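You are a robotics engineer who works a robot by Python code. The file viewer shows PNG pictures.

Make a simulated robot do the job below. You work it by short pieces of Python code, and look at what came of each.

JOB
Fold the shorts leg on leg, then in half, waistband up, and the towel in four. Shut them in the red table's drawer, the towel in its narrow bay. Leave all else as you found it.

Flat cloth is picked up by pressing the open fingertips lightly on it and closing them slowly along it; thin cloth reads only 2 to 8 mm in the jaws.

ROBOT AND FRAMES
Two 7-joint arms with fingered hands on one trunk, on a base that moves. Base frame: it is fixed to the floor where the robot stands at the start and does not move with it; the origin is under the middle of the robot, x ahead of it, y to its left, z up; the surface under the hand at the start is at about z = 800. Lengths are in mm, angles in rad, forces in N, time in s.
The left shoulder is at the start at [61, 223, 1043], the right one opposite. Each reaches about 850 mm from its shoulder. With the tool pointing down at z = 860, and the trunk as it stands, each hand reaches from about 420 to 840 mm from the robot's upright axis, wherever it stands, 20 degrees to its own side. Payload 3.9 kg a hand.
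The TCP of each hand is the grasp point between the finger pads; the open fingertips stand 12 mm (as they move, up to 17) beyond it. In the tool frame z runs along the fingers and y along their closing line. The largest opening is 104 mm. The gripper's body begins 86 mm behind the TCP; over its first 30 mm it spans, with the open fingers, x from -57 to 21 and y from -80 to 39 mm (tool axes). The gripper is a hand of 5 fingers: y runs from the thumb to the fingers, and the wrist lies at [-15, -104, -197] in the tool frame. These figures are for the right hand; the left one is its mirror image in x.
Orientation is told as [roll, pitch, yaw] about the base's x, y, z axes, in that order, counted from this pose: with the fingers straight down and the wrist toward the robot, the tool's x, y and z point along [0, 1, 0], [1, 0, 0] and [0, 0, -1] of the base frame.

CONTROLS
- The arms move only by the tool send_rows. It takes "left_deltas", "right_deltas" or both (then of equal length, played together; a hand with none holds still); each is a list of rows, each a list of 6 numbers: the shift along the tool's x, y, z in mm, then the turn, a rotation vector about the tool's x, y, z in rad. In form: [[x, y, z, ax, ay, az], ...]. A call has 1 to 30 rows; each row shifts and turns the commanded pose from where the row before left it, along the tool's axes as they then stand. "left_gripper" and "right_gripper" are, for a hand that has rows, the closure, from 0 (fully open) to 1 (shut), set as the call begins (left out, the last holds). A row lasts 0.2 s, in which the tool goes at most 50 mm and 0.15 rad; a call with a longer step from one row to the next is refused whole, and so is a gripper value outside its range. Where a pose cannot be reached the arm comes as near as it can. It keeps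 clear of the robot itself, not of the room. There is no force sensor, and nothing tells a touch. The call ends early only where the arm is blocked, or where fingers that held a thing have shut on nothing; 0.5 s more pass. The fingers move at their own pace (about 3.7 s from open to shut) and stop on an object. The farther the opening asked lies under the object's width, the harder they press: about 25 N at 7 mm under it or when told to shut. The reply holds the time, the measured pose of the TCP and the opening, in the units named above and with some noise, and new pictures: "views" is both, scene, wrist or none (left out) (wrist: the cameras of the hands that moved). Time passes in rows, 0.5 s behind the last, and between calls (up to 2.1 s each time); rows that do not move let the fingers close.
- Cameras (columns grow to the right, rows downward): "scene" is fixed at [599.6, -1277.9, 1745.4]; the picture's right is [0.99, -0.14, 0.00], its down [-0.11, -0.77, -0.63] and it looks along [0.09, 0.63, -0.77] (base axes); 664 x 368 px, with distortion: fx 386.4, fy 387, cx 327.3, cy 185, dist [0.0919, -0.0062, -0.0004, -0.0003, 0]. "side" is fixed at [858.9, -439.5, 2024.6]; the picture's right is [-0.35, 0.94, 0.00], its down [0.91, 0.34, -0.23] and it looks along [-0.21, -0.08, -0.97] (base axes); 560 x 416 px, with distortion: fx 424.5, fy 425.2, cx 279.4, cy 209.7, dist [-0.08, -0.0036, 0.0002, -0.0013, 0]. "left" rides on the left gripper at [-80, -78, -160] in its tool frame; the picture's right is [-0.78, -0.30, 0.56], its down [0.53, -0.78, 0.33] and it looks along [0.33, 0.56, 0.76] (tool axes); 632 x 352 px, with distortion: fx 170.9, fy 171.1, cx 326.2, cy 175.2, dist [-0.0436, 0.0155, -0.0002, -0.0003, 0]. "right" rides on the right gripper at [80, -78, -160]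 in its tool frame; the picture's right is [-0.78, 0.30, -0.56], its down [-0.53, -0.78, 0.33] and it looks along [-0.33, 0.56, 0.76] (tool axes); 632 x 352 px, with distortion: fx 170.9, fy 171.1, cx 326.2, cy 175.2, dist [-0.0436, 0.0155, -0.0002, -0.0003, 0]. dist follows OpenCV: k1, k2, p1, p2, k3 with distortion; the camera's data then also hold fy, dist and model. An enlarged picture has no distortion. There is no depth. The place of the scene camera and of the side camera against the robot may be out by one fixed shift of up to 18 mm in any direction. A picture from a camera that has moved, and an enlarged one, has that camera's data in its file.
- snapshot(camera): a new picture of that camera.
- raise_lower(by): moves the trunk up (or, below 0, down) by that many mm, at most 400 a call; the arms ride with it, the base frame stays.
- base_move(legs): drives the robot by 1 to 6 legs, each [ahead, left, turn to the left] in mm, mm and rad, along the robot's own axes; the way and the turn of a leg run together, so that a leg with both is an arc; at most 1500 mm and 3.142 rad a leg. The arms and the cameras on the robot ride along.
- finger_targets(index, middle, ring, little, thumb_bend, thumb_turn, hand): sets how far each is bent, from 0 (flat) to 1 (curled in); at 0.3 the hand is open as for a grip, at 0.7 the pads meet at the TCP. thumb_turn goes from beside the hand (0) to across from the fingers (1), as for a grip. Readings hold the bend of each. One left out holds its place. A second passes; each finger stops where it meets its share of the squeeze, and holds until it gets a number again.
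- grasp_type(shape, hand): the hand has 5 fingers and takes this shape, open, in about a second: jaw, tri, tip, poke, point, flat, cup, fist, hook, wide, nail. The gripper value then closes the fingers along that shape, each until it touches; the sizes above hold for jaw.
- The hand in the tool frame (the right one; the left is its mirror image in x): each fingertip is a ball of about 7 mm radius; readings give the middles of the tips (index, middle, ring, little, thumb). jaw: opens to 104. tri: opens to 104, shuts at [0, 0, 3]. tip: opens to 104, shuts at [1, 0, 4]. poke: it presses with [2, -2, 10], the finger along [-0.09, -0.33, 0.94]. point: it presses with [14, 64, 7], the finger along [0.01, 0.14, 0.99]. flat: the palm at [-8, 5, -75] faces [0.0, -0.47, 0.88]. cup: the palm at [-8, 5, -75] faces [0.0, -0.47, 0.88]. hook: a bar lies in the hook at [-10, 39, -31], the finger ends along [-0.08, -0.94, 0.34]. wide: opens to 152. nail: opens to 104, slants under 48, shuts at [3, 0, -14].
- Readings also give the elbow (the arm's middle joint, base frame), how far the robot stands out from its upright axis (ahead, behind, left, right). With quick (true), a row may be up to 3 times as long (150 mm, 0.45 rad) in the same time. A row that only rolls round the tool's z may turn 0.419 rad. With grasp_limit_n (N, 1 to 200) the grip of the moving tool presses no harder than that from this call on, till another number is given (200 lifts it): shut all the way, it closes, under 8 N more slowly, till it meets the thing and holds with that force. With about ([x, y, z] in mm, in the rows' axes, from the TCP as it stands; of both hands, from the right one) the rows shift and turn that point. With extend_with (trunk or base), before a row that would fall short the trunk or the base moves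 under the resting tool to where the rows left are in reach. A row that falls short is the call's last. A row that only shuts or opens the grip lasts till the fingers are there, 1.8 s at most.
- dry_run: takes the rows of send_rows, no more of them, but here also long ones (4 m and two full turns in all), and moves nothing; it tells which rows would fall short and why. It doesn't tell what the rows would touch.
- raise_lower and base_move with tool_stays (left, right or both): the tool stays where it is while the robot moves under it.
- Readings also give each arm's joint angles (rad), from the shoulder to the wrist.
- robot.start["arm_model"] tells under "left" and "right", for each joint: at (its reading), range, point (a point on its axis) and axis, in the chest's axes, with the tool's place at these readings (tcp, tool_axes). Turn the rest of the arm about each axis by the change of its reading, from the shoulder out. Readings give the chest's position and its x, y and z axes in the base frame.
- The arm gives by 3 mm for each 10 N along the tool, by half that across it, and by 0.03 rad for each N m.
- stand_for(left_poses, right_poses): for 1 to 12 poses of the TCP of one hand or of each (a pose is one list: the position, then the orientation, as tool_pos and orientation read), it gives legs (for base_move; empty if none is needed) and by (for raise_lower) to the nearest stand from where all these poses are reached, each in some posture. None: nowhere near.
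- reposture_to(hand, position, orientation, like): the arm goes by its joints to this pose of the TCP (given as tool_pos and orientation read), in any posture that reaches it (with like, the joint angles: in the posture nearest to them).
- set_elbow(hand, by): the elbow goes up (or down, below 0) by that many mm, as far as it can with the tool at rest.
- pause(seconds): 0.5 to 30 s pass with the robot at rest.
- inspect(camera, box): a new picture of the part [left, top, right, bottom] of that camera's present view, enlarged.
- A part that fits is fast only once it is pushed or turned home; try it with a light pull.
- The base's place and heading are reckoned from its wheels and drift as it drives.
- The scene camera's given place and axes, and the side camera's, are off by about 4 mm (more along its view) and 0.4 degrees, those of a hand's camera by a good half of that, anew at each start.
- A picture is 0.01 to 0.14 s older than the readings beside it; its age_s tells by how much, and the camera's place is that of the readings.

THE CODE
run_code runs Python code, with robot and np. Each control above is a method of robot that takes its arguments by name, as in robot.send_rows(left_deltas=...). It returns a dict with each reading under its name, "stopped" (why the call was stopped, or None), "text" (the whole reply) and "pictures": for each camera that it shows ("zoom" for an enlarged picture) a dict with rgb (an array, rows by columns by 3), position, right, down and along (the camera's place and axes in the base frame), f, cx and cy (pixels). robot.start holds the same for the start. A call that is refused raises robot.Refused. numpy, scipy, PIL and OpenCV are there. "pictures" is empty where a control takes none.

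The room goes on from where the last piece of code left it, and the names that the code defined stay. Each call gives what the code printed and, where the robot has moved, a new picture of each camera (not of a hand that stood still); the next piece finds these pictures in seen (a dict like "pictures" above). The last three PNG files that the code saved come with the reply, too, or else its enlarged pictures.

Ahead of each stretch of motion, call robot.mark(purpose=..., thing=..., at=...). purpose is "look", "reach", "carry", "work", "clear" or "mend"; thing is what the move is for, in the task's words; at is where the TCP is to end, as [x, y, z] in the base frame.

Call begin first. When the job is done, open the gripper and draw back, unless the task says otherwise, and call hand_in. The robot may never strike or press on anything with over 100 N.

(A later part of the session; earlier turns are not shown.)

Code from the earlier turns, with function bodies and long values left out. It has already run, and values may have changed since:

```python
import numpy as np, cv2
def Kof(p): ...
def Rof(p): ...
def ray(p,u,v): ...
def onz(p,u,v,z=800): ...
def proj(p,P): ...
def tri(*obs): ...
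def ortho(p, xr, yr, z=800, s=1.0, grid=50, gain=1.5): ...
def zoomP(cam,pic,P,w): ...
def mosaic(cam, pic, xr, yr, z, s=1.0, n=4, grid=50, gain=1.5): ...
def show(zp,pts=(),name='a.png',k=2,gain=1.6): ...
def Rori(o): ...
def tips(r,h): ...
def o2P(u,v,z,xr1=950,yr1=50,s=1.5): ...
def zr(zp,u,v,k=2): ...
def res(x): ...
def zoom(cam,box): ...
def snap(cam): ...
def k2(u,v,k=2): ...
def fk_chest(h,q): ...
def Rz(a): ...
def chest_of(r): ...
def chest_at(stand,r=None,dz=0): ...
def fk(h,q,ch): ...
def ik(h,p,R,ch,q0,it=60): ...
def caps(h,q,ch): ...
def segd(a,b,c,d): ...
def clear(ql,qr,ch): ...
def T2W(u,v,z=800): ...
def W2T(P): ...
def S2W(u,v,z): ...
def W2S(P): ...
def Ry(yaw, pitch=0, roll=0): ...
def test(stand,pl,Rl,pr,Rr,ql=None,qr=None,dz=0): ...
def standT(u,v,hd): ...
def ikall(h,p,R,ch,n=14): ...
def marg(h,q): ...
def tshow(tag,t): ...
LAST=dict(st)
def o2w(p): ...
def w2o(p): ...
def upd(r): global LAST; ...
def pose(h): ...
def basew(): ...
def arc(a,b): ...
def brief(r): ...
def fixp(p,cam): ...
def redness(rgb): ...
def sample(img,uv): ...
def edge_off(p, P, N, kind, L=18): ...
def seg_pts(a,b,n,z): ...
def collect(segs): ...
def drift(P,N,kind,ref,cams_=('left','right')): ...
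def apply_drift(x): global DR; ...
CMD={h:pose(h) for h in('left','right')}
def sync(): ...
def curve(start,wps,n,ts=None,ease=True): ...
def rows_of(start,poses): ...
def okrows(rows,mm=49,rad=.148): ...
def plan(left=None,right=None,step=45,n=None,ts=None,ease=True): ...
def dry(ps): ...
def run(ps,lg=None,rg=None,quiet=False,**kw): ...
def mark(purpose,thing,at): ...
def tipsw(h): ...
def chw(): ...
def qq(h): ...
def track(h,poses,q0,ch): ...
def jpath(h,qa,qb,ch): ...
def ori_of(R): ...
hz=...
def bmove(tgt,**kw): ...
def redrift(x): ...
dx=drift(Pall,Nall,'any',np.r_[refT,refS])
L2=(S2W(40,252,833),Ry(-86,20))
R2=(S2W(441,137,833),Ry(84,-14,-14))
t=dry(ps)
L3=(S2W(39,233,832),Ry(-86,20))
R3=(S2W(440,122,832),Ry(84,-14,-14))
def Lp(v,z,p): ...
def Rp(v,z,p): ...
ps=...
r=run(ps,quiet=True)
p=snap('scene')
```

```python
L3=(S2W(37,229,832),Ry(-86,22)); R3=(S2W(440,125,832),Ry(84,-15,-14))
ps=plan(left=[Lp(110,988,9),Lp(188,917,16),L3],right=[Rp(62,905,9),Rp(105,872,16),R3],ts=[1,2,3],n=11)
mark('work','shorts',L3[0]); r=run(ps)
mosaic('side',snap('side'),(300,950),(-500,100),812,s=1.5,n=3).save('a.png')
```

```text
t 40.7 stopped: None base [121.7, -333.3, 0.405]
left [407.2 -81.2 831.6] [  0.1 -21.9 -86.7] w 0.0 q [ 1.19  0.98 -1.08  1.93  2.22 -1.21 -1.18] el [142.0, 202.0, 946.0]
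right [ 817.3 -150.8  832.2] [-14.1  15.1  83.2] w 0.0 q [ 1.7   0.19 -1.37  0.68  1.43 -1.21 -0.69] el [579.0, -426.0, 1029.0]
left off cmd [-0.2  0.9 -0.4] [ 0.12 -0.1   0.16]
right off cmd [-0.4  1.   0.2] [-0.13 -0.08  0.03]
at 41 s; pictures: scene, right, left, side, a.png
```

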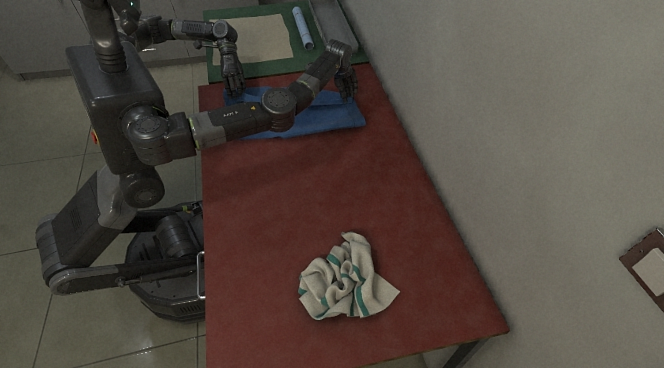

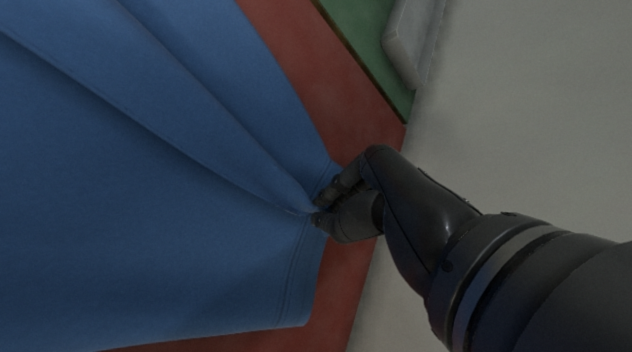

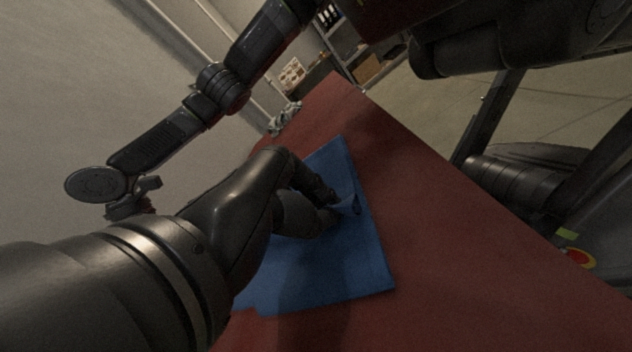

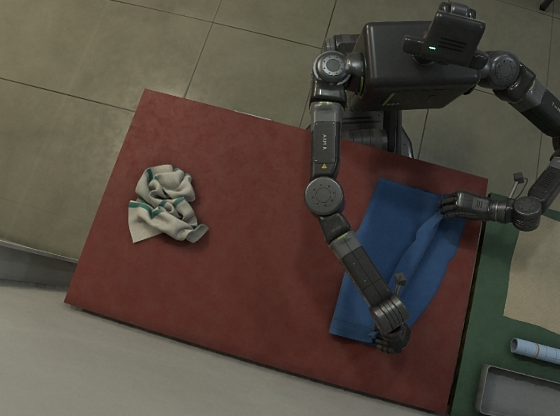

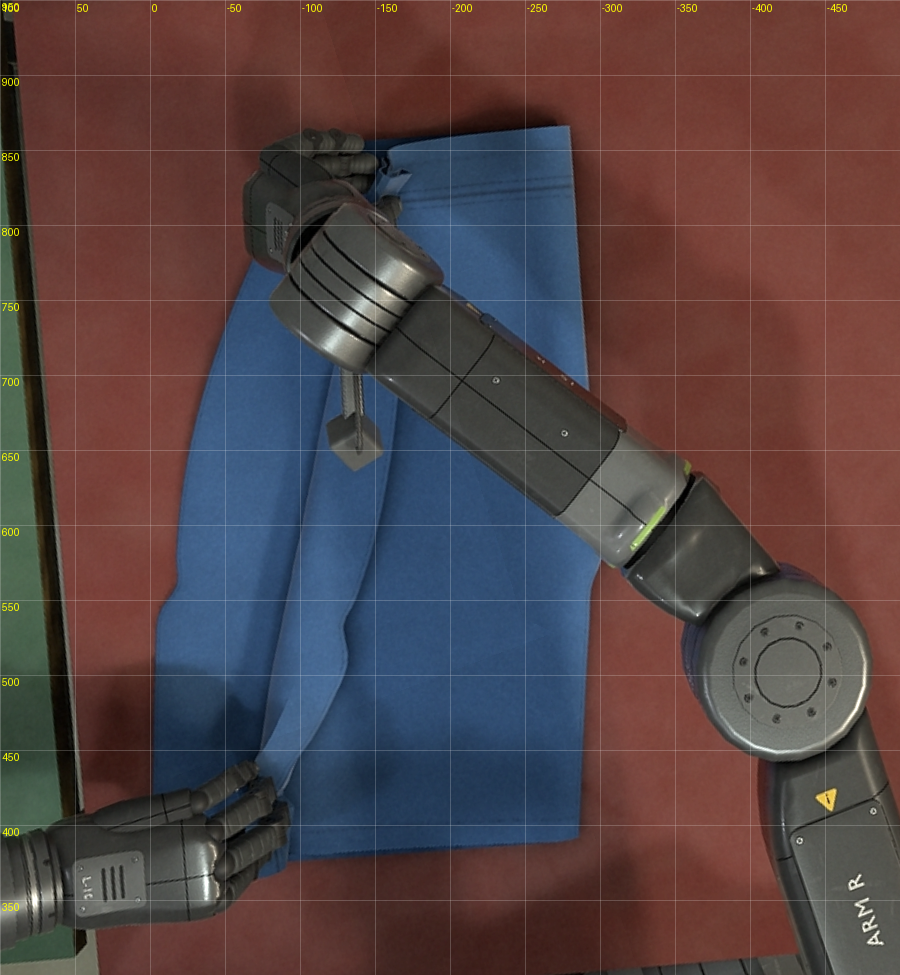

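```python
ps=plan(left=[(S2W(37,240,850),Ry(-86,20)),(S2W(37,275,930),Ry(-80,10))],right=[(S2W(440,132,850),Ry(84,-15,-14)),(S2W(445,125,930),Ry(60,-8,-10))],ts=[1,2],n=7)
for h in ps: ps[h]=[CMD[h]]*3+ps[h]
t=dry(ps)
if 'every row' in t:
    mark('clear','shorts',ps['left'][-1][0]); r=run(ps,lg=.4,rg=.4)
    mosaic('side',snap('side'),(300,950),(-500,100),812,s=1.5,n=3).save('a.png')
```

```text
11 rows: every row is in reach
left fingertips at the last pose, as now bent (base frame): [[409.0, -42.0, 926.0], [426.0, -39.0, 926.0], [443.0, -33.0, 930.0], [456.0, -30.0, 942.0], [413.0, -28.0, 924.0]]
right fingertips at the last pose, as now bent (base frame): [[827.0, -154.0, 925.0], [844.0, -165.0, 929.0], [855.0, -171.0, 934.0], [869.0, -175.0, 949.0], [824.0, -170.0, 929.0]]
t 45.1 stopped: None base [121.7, -333.3, 0.405]
left [404.  -36.9 929.1] [ -0.2 -10.3 -80.8] w 64.1 q [ 1.48  1.03 -1.02  1.96  2.2  -1.38 -0.87] el [145.0, 214.0, 1004.0]
right [ 822.1 -150.9  930.2] [-9.9  8.2 59.4] w 61.2 q [ 1.85  0.22 -1.37  0.74  1.39 -1.27 -0.18] el [580.0, -439.0, 1078.0]
left off cmd [ 0.4 -0.7 -0.9] [-0.34  0.11 -0.01]
right off cmd [-0.6  0.6  0.2] [-0.12  0.17  0.21]
at 45 s; pictures: scene, right, left, side, a.png
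```

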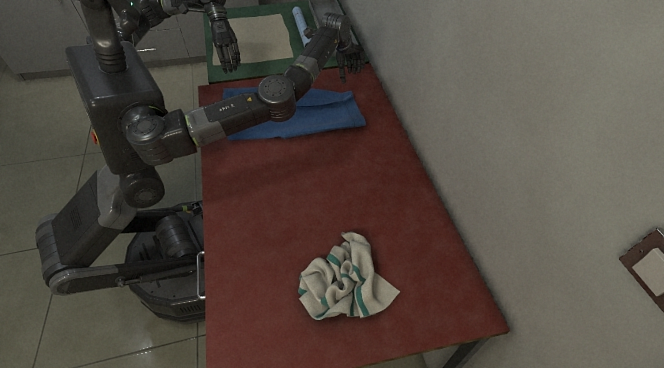

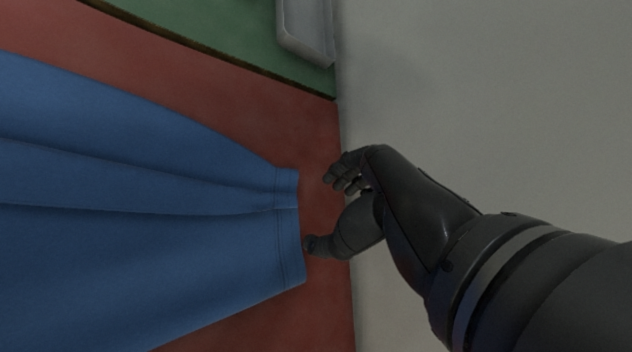

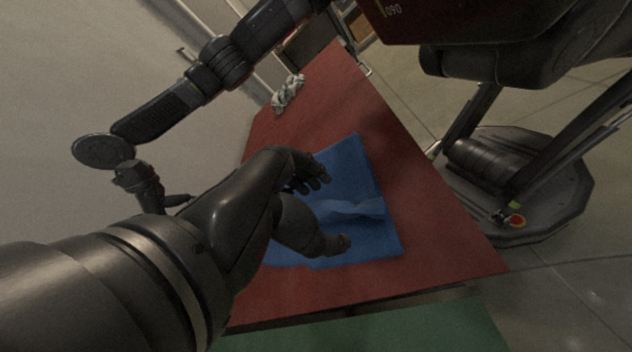

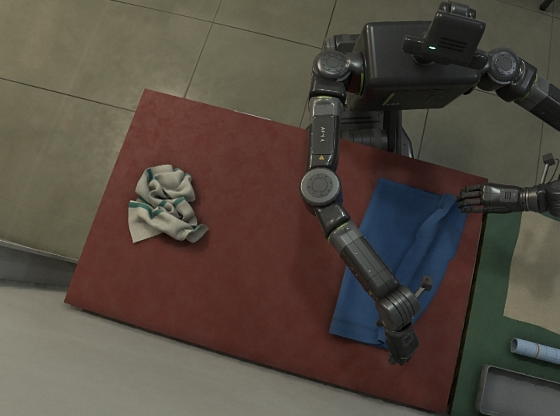

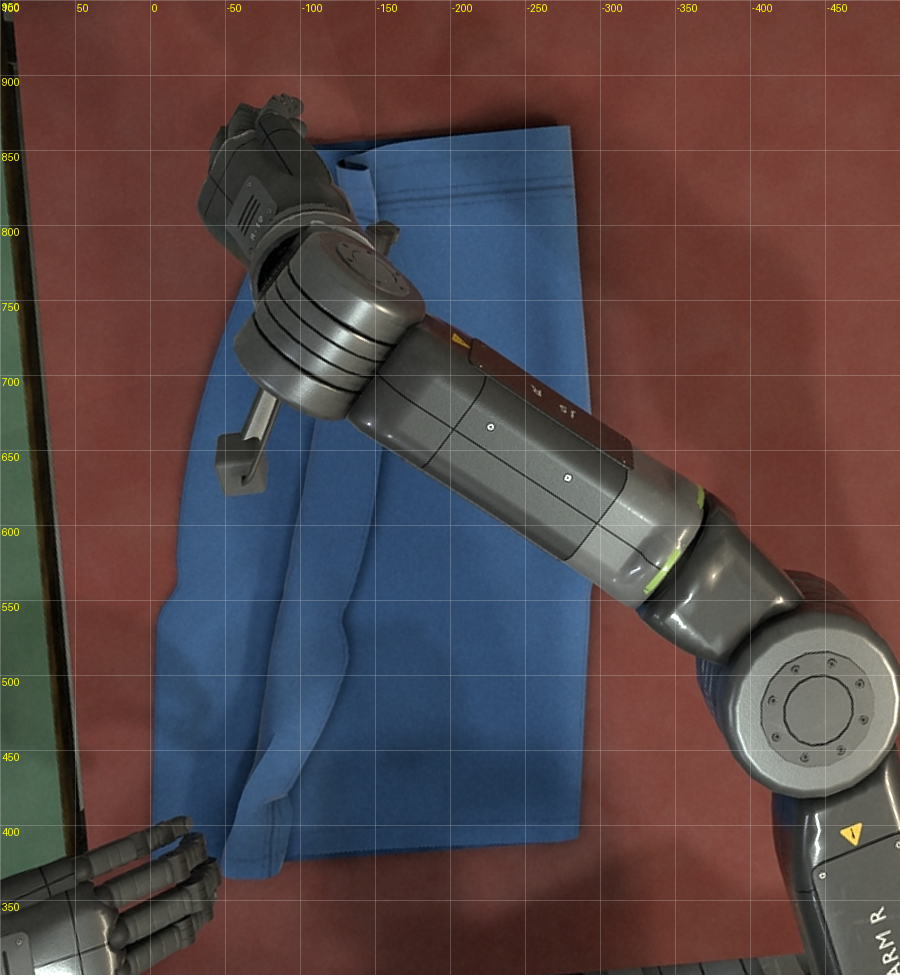

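```python
pl,pr,psn,psd=snap('left'),snap('right'),snap('scene'),snap('side')
za=zoomP('left',pl,[420,-80,820],130); show(za,[],'a.png',gain=1.8)
zb=zoomP('right',pr,[780,-130,820],200); show(zb,[],'b.png',gain=1.8)
zc=zoomP('scene',psn,[600,-130,820],170); show(zc,[],'c.png',gain=1.8)
```

```text
at 45 s; pictures: a.png, b.png, c.png
```

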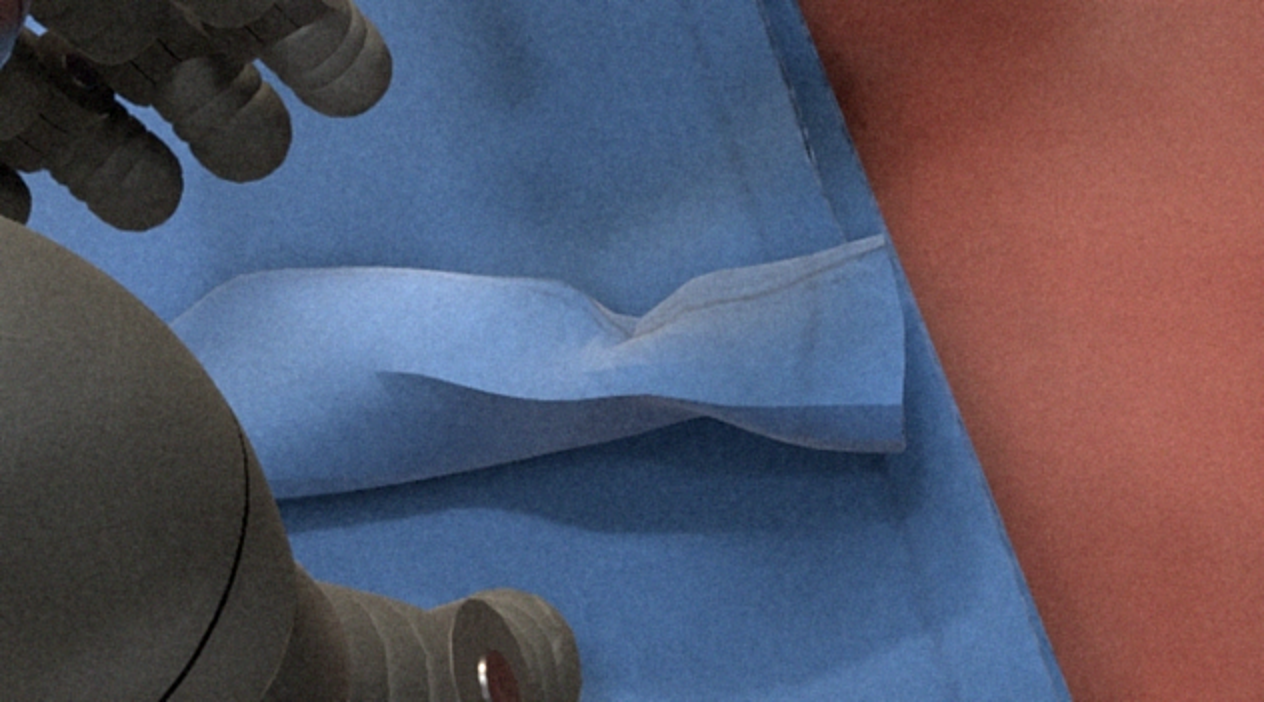

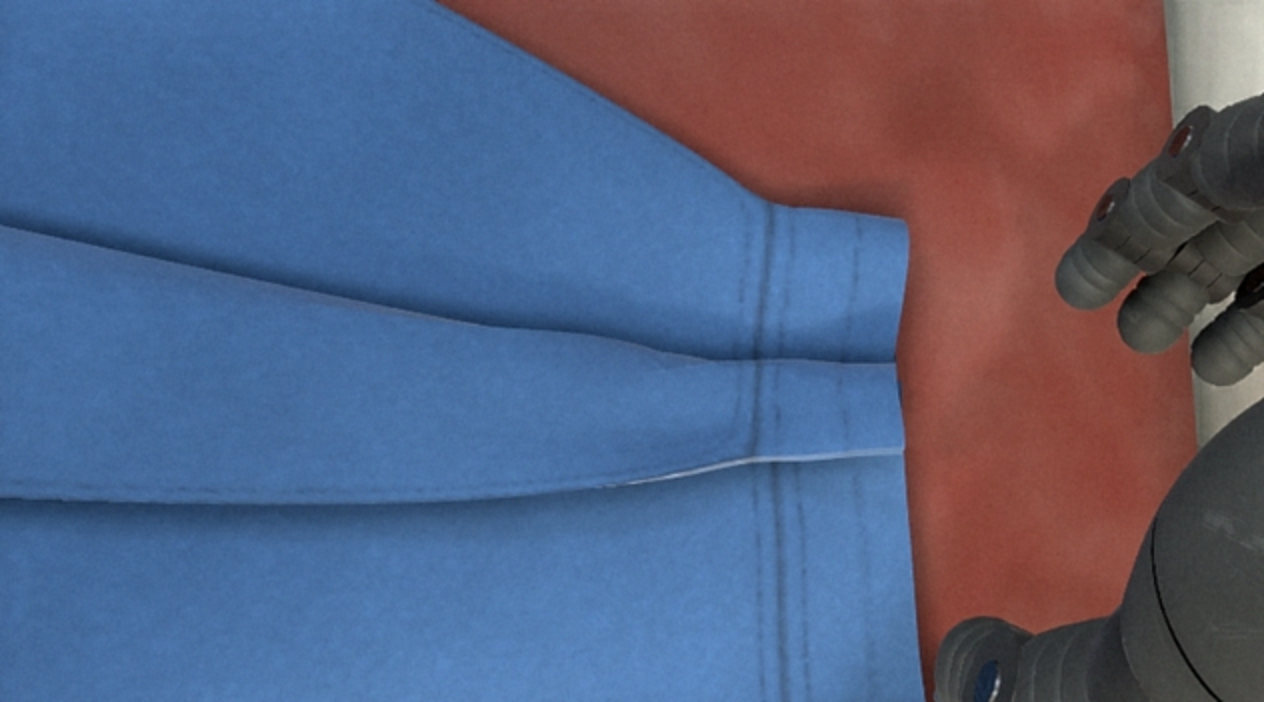

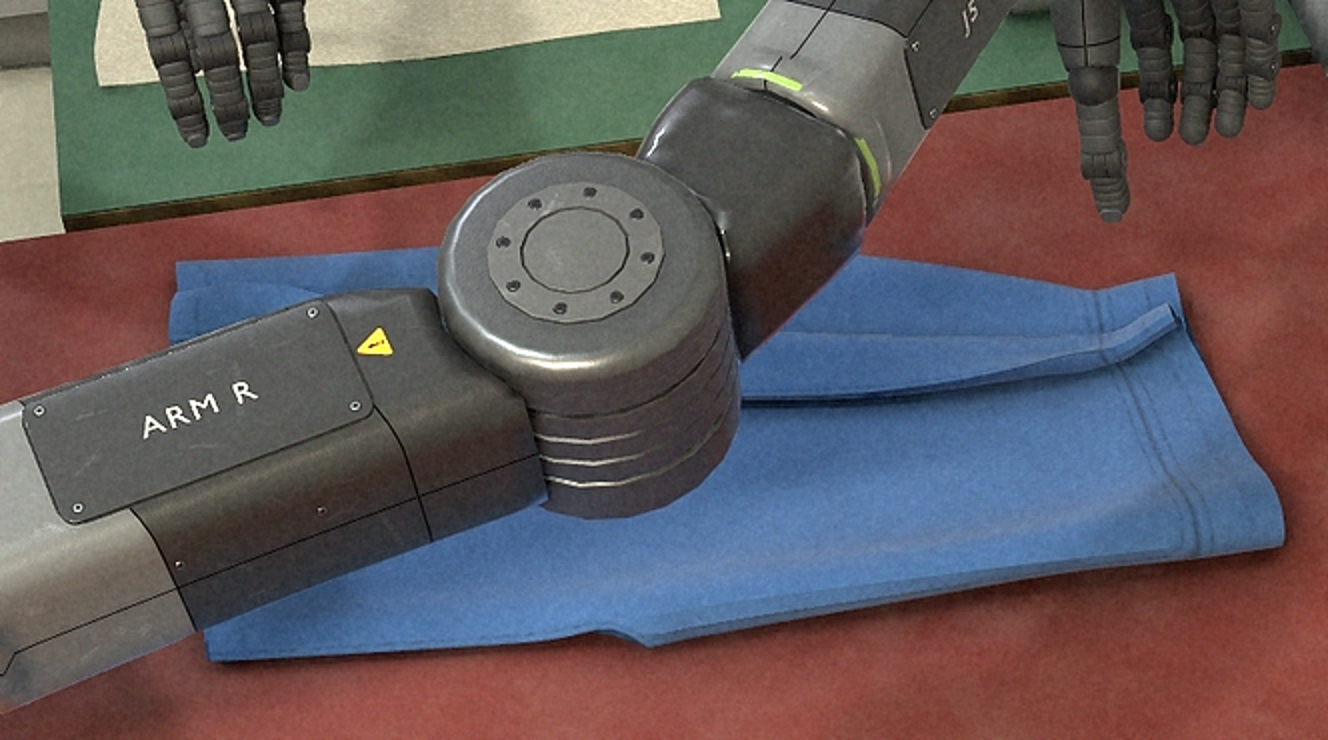

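```python
print('flap edge at waistband',tri((zb,*k2(752,460)),(zc,*k2(1108,358))),'corner',tri((zb,*k2(903,452)),(zc,*k2(1182,318))))
def at_tip(P,R,tip): return (np.array(P,float)-R@np.array(tip,float),R)
tl=np.mean(LAST['left_fingertips'][:2],0); tr=np.mean(LAST['right_fingertips'][:2],0)
RL=Ry(-92,-18); RR=Ry(80,-6,-3)
def Ls(v,z,u=115): return at_tip(S2W(u,v,z),RL,tl)
def Rs(v,z,u=345): return at_tip(S2W(u,v,z),RR,tr)
ps=plan(left=[Ls(165,865),Ls(150,830),Ls(156,820)],right=[Rs(112,865),Rs(103,830),Rs(109,820)],ts=[4,6,7.5],n=9)
C0=dict(CMD)
for h in ps: CMD[h]=ps[h][-1]
ps2=plan(left=[Ls(230,820,118),Ls(305,820,120),Ls(325,840,120),Ls(330,900,120)],right=[Rs(180,820,348),Rs(250,820,352),Rs(262,840,352),Rs(240,900,360)],ts=[5,10,11.5,14],n=15,ease=False)
CMD.update(C0)
ps={h:ps[h]+ps2[h] for h in ps}
t=dry(ps)
```

```text
flap edge at waistband (array([ 806.91, -155.58,  824.32]), [0.5, 0.5]) corner (array([ 841.04, -153.46,  841.62]), [1.3, 1.3])
24 rows: every row is in reach
left fingertips at the last pose, as now bent (base frame): [[485.0, 24.0, 899.0], [502.0, 22.0, 899.0], [518.0, 20.0, 903.0], [534.0, 14.0, 914.0], [495.0, 97.0, 924.0]]
right fingertips at the last pose, as now bent (base frame): [[731.0, -47.0, 900.0], [747.0, -51.0, 901.0], [764.0, -52.0, 906.0], [779.0, -52.0, 919.0], [722.0, -124.0, 910.0]]
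at 45 s; pictures: scene, side
```

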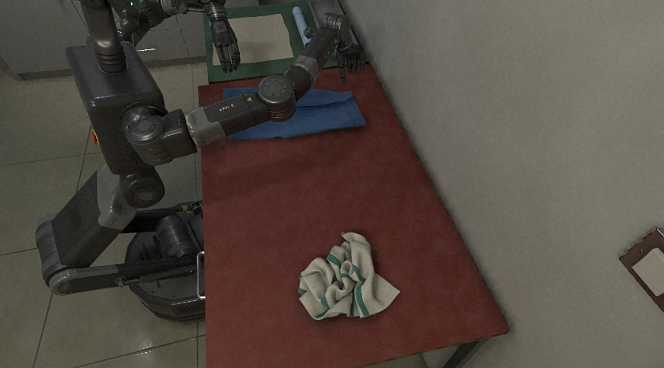

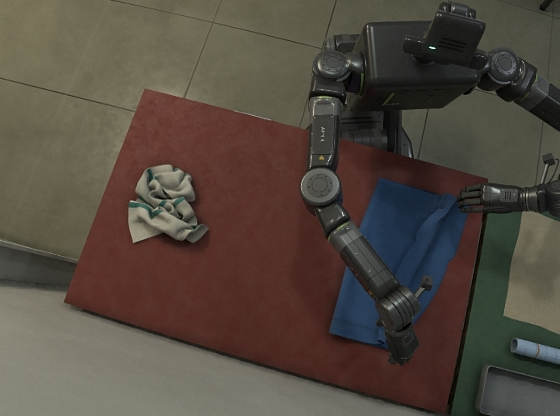

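```python
RR=Ry(80,-10,-3)
ps=plan(left=[Ls(165,865),Ls(150,830),Ls(156,820)],right=[Rs(112,865),Rs(103,830),Rs(109,820)],ts=[4,6,7.5],n=9)
C0=dict(CMD)
for h in ps: CMD[h]=ps[h][-1]
ps2=plan(left=[Ls(245,820,118)],right=[Rs(192,820,348)],n=6,ease=False)
CMD.update(C0)
ps={h:ps[h]+ps2[h] for h in ps}
mark('mend','shorts',ps['left'][-1][0]); r=run(ps)
mosaic('side',snap('side'),(300,950),(-500,100),812,s=1.5,n=3).save('a.png')
hz('left',w=200,name='b.png');hz('right',w=240,name='c.png')
```

```text
t 48.5 stopped: None base [121.7, -333.3, 0.405]
left [485.3 -23.9 835. ] [ -0.1  18.  -92.8] w 64.1 q [ 1.59  0.66 -1.31  1.73  1.74 -1.56 -0.96] el [259.0, 170.0, 1006.0]
right [ 710.8 -128.1  831.7] [-3.2 10.1 78.9] w 61.0 q [ 1.65  0.35 -1.38  1.18  1.44 -1.21 -0.18] el [588.0, -479.0, 1016.0]
left off cmd [-0.2  0.1 -0.3] [-0.01  0.11  0.02]
right off cmd [-0.3  0.7  0.5] [-0.12 -0.19 -0.26]
at 49 s; pictures: scene, right, left, side, a.png, b.png, c.png
```

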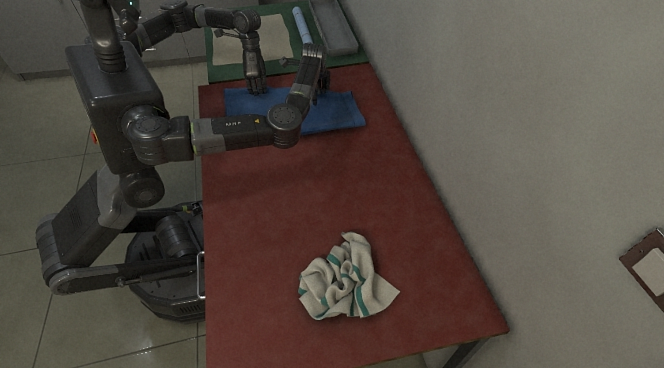

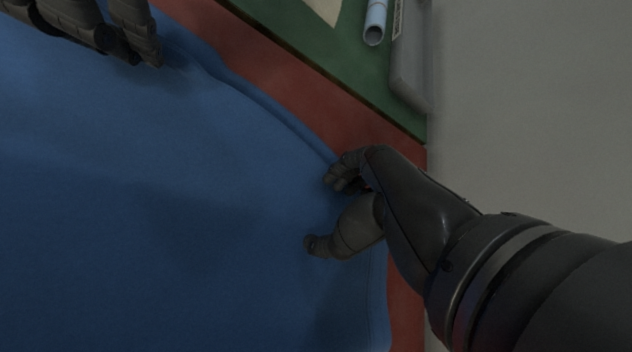

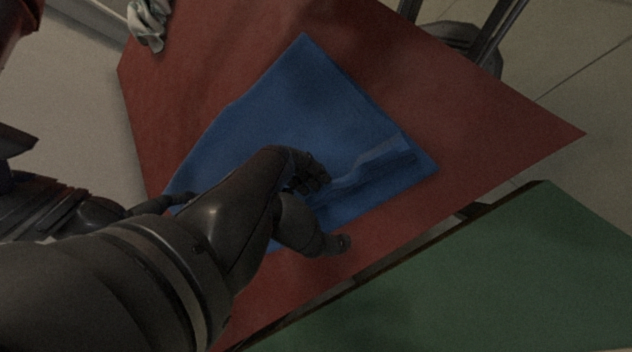

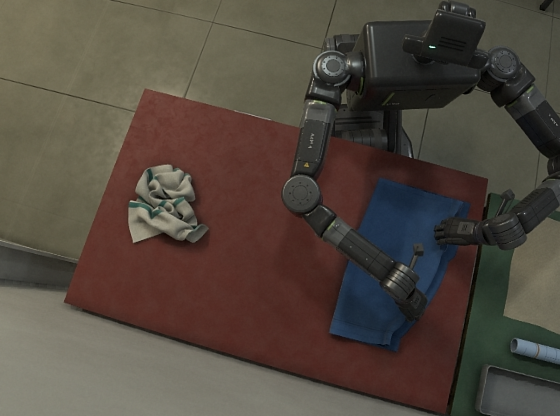

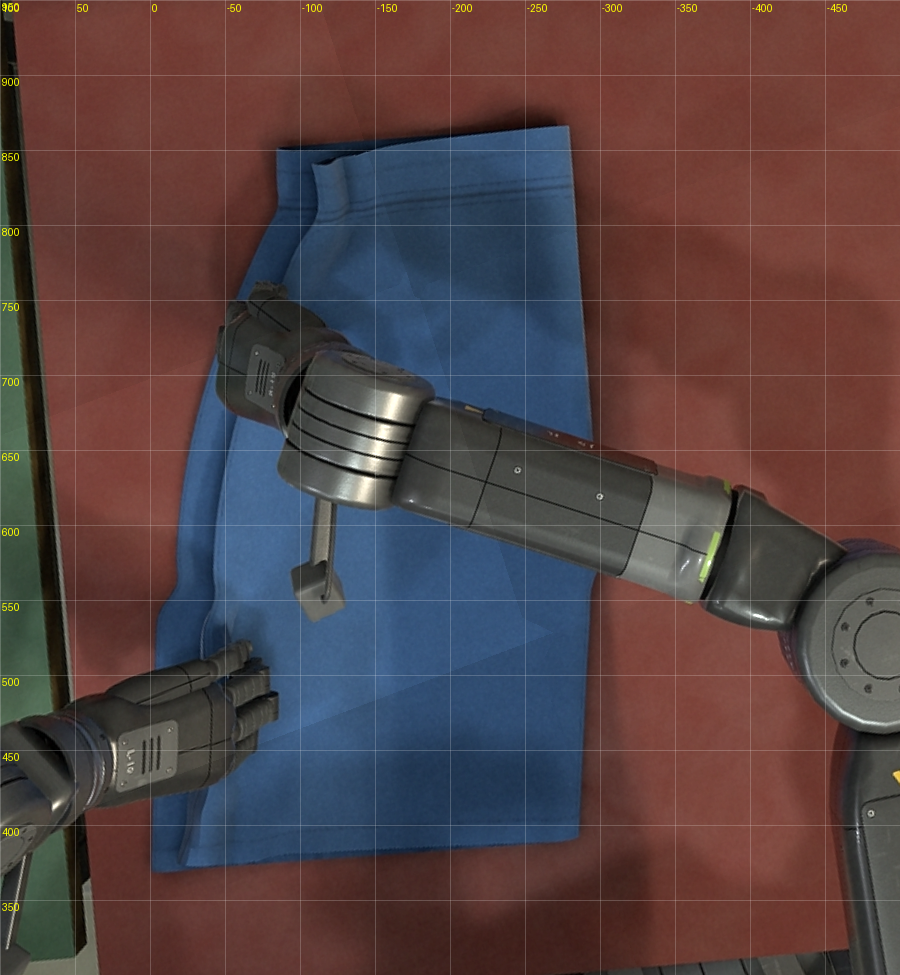

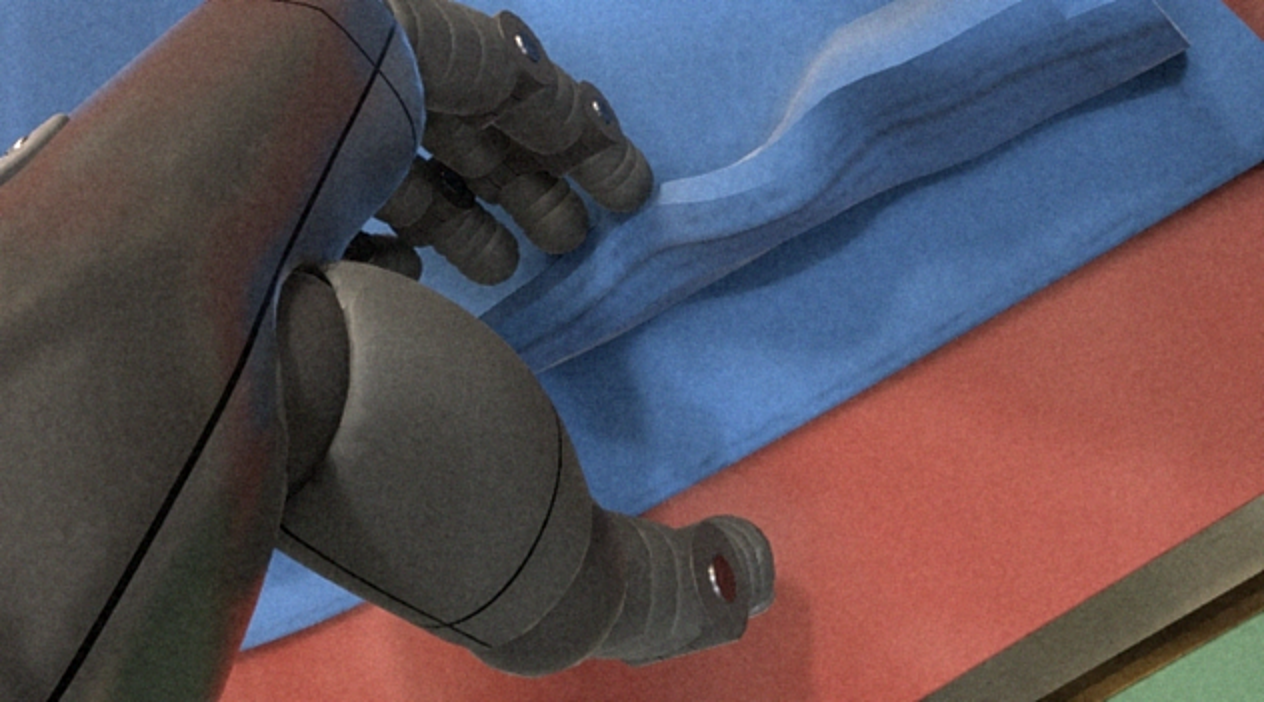

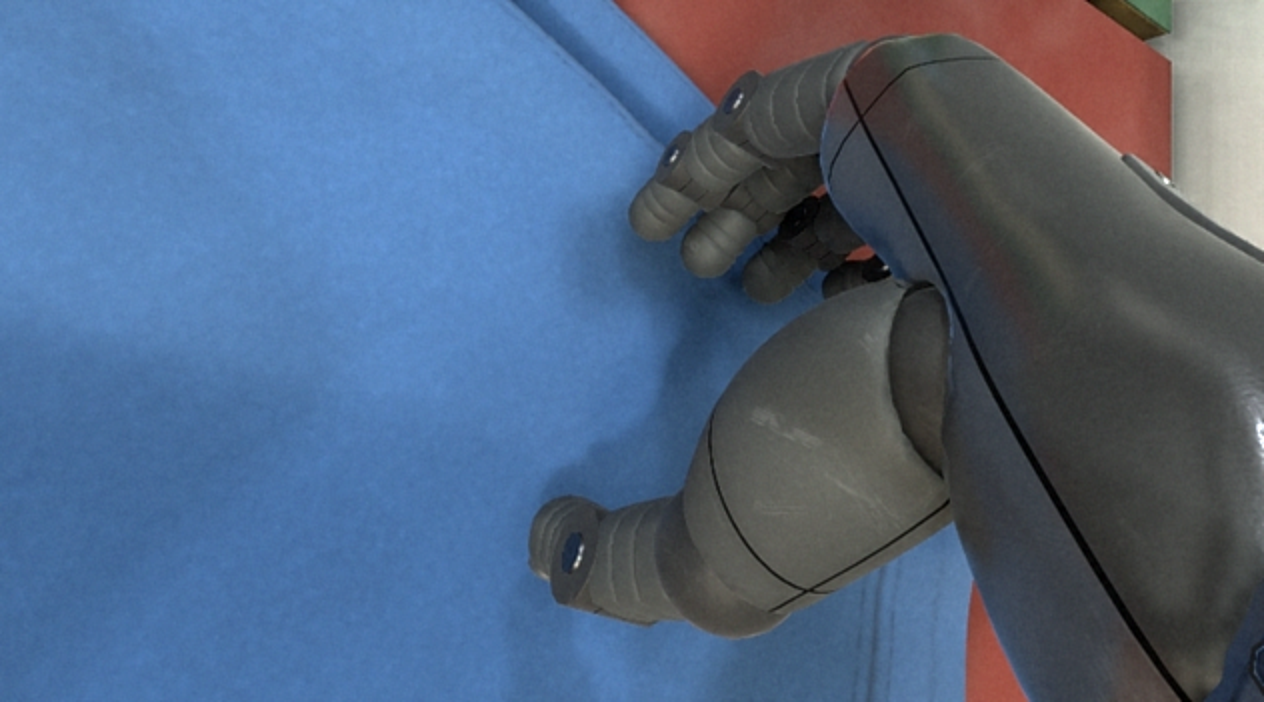

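```python
ps=plan(left=[Ls(275,818,112),Ls(312,817,105),Ls(328,840,105),Ls(330,905,105)],right=[Rs(215,818,358),Rs(245,817,372),Rs(250,840,378),Rs(200,905,400)],ts=[3,6.5,8,11],n=12,ease=False)
t=dry(ps)
if 'every row' in t:
    mark('mend','shorts',ps['left'][-1][0]); r=run(ps)
    mosaic('side',snap('side'),(300,950),(-500,100),812,s=1.5,n=3).save('a.png')
    hz('left',w=220,name='b.png');hz('right',w=260,name='c.png')
```

```text
12 rows: every row is in reach
left fingertips at the last pose, as now bent (base frame): [[470.0, 23.0, 904.0], [487.0, 22.0, 904.0], [503.0, 20.0, 907.0], [519.0, 13.0, 918.0], [480.0, 96.0, 929.0]]
right fingertips at the last pose, as now bent (base frame): [[774.0, -85.0, 906.0], [790.0, -88.0, 907.0], [807.0, -89.0, 911.0], [822.0, -88.0, 923.0], [765.0, -160.0, 920.0]]
t 51.6 stopped: None base [121.7, -333.3, 0.405]
left [464.7  59.4 919.4] [  0.   18.1 -92.8] w 64.1 q [ 1.73  0.8  -1.24  1.63  1.89 -1.75 -1.12] el [221.0, 192.0, 1047.0]
right [ 762.4 -115.6  916.8] [-3.2 10.  78.9] w 61.0 q [ 1.8   0.18 -1.29  0.75  1.53 -1.35 -0.43] el [577.0, -423.0, 1066.0]
left off cmd [-0.7 -0.2 -0.9] [ 0.11 -0.   -0.01]
right off cmd [0.2 0.8 0.6] [-0.06 -0.2  -0.26]
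at 52 s; pictures: scene, right, left, side, a.png, b.png, c.png
```

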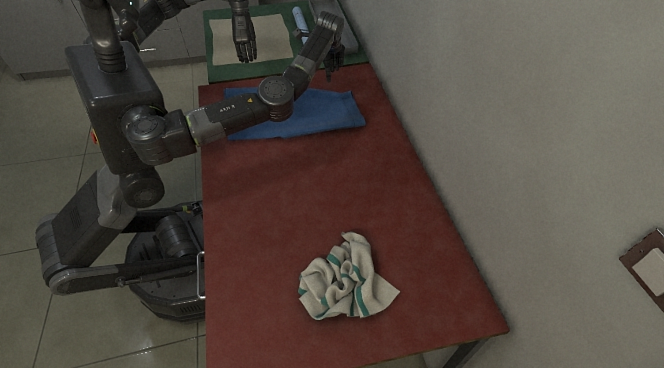

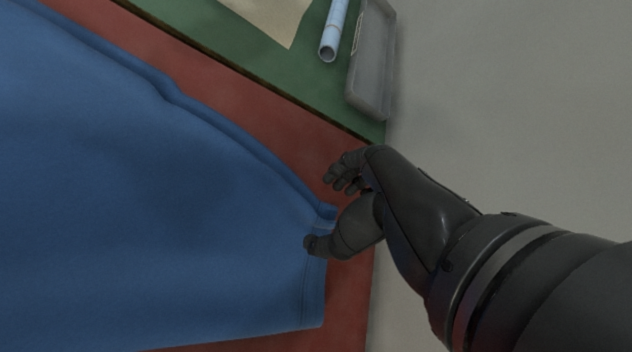

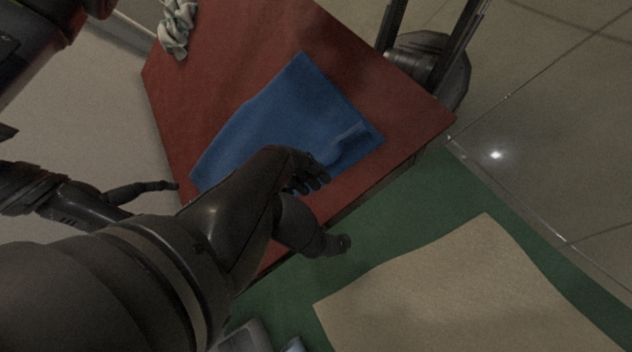

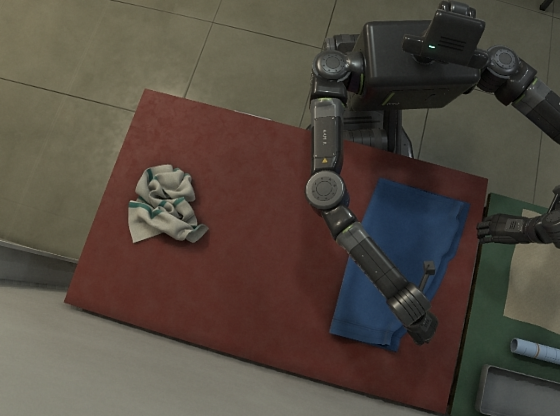

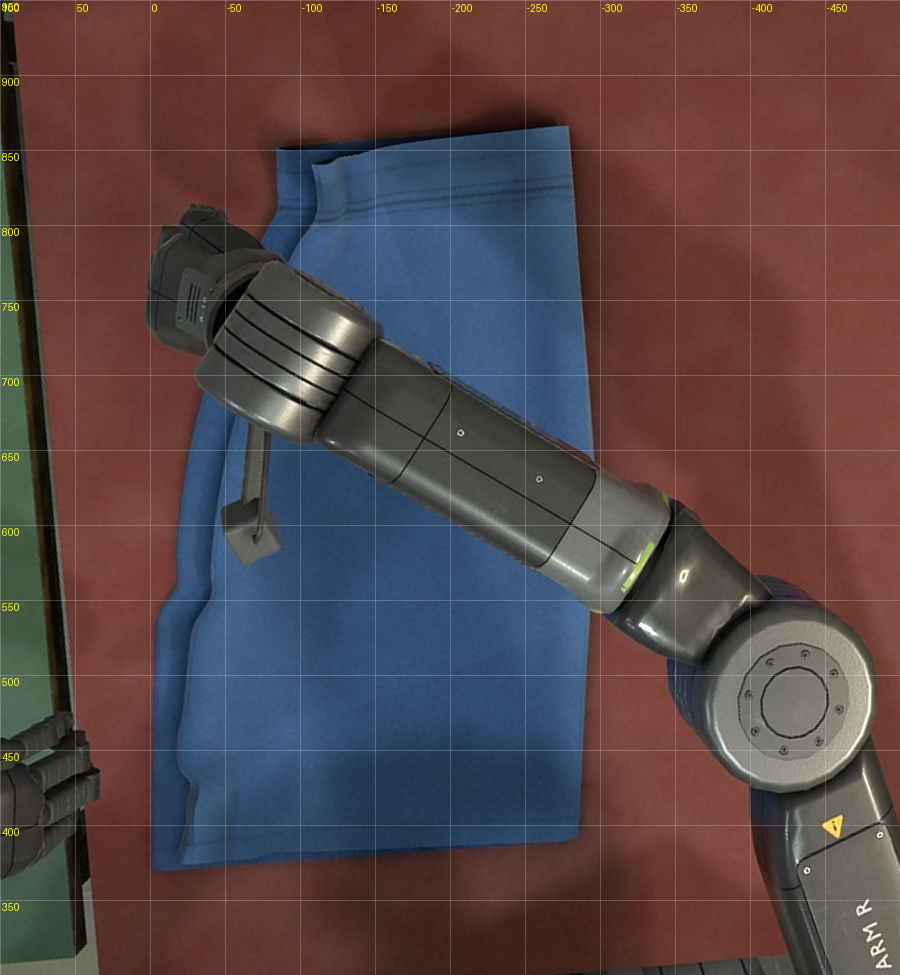

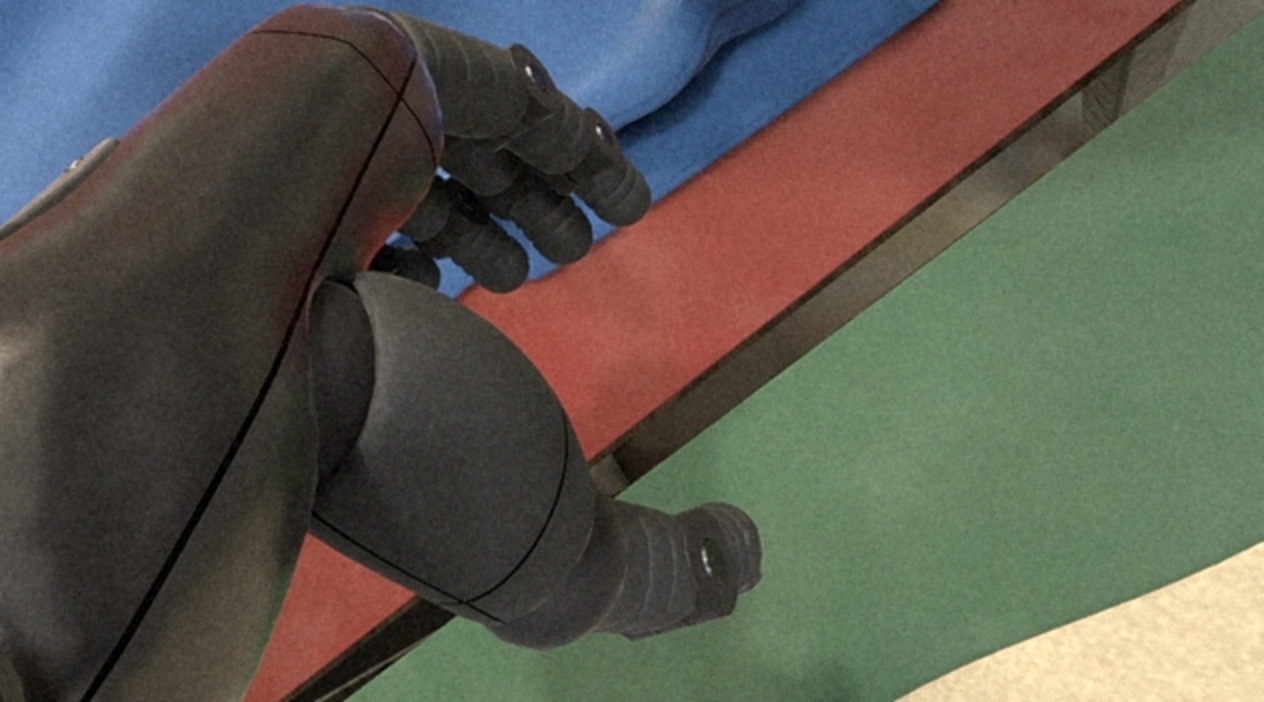

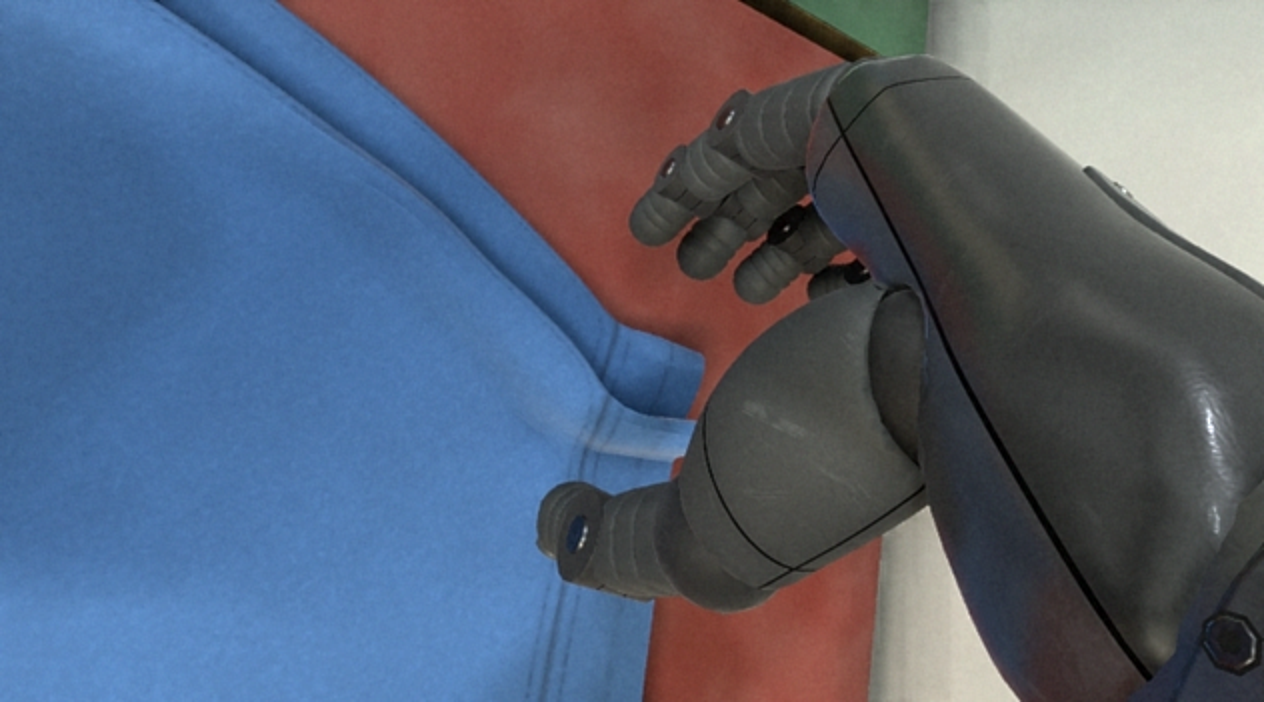

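```python
pl,pr,psn,psd=snap('left'),snap('right'),snap('scene'),snap('side')
za=zoomP('left',pl,[420,-50,815],105); show(za,[],'a.png',gain=1.8)
zb=zoomP('side',psd,[830,-170,820],94); show(zb,[],'b.png',gain=1.8)
zc=zoomP('scene',psn,[800,-170,820],110); show(zc,[],'c.png',gain=1.8)
```

```text
at 52 s; pictures: a.png, b.png, c.png
```

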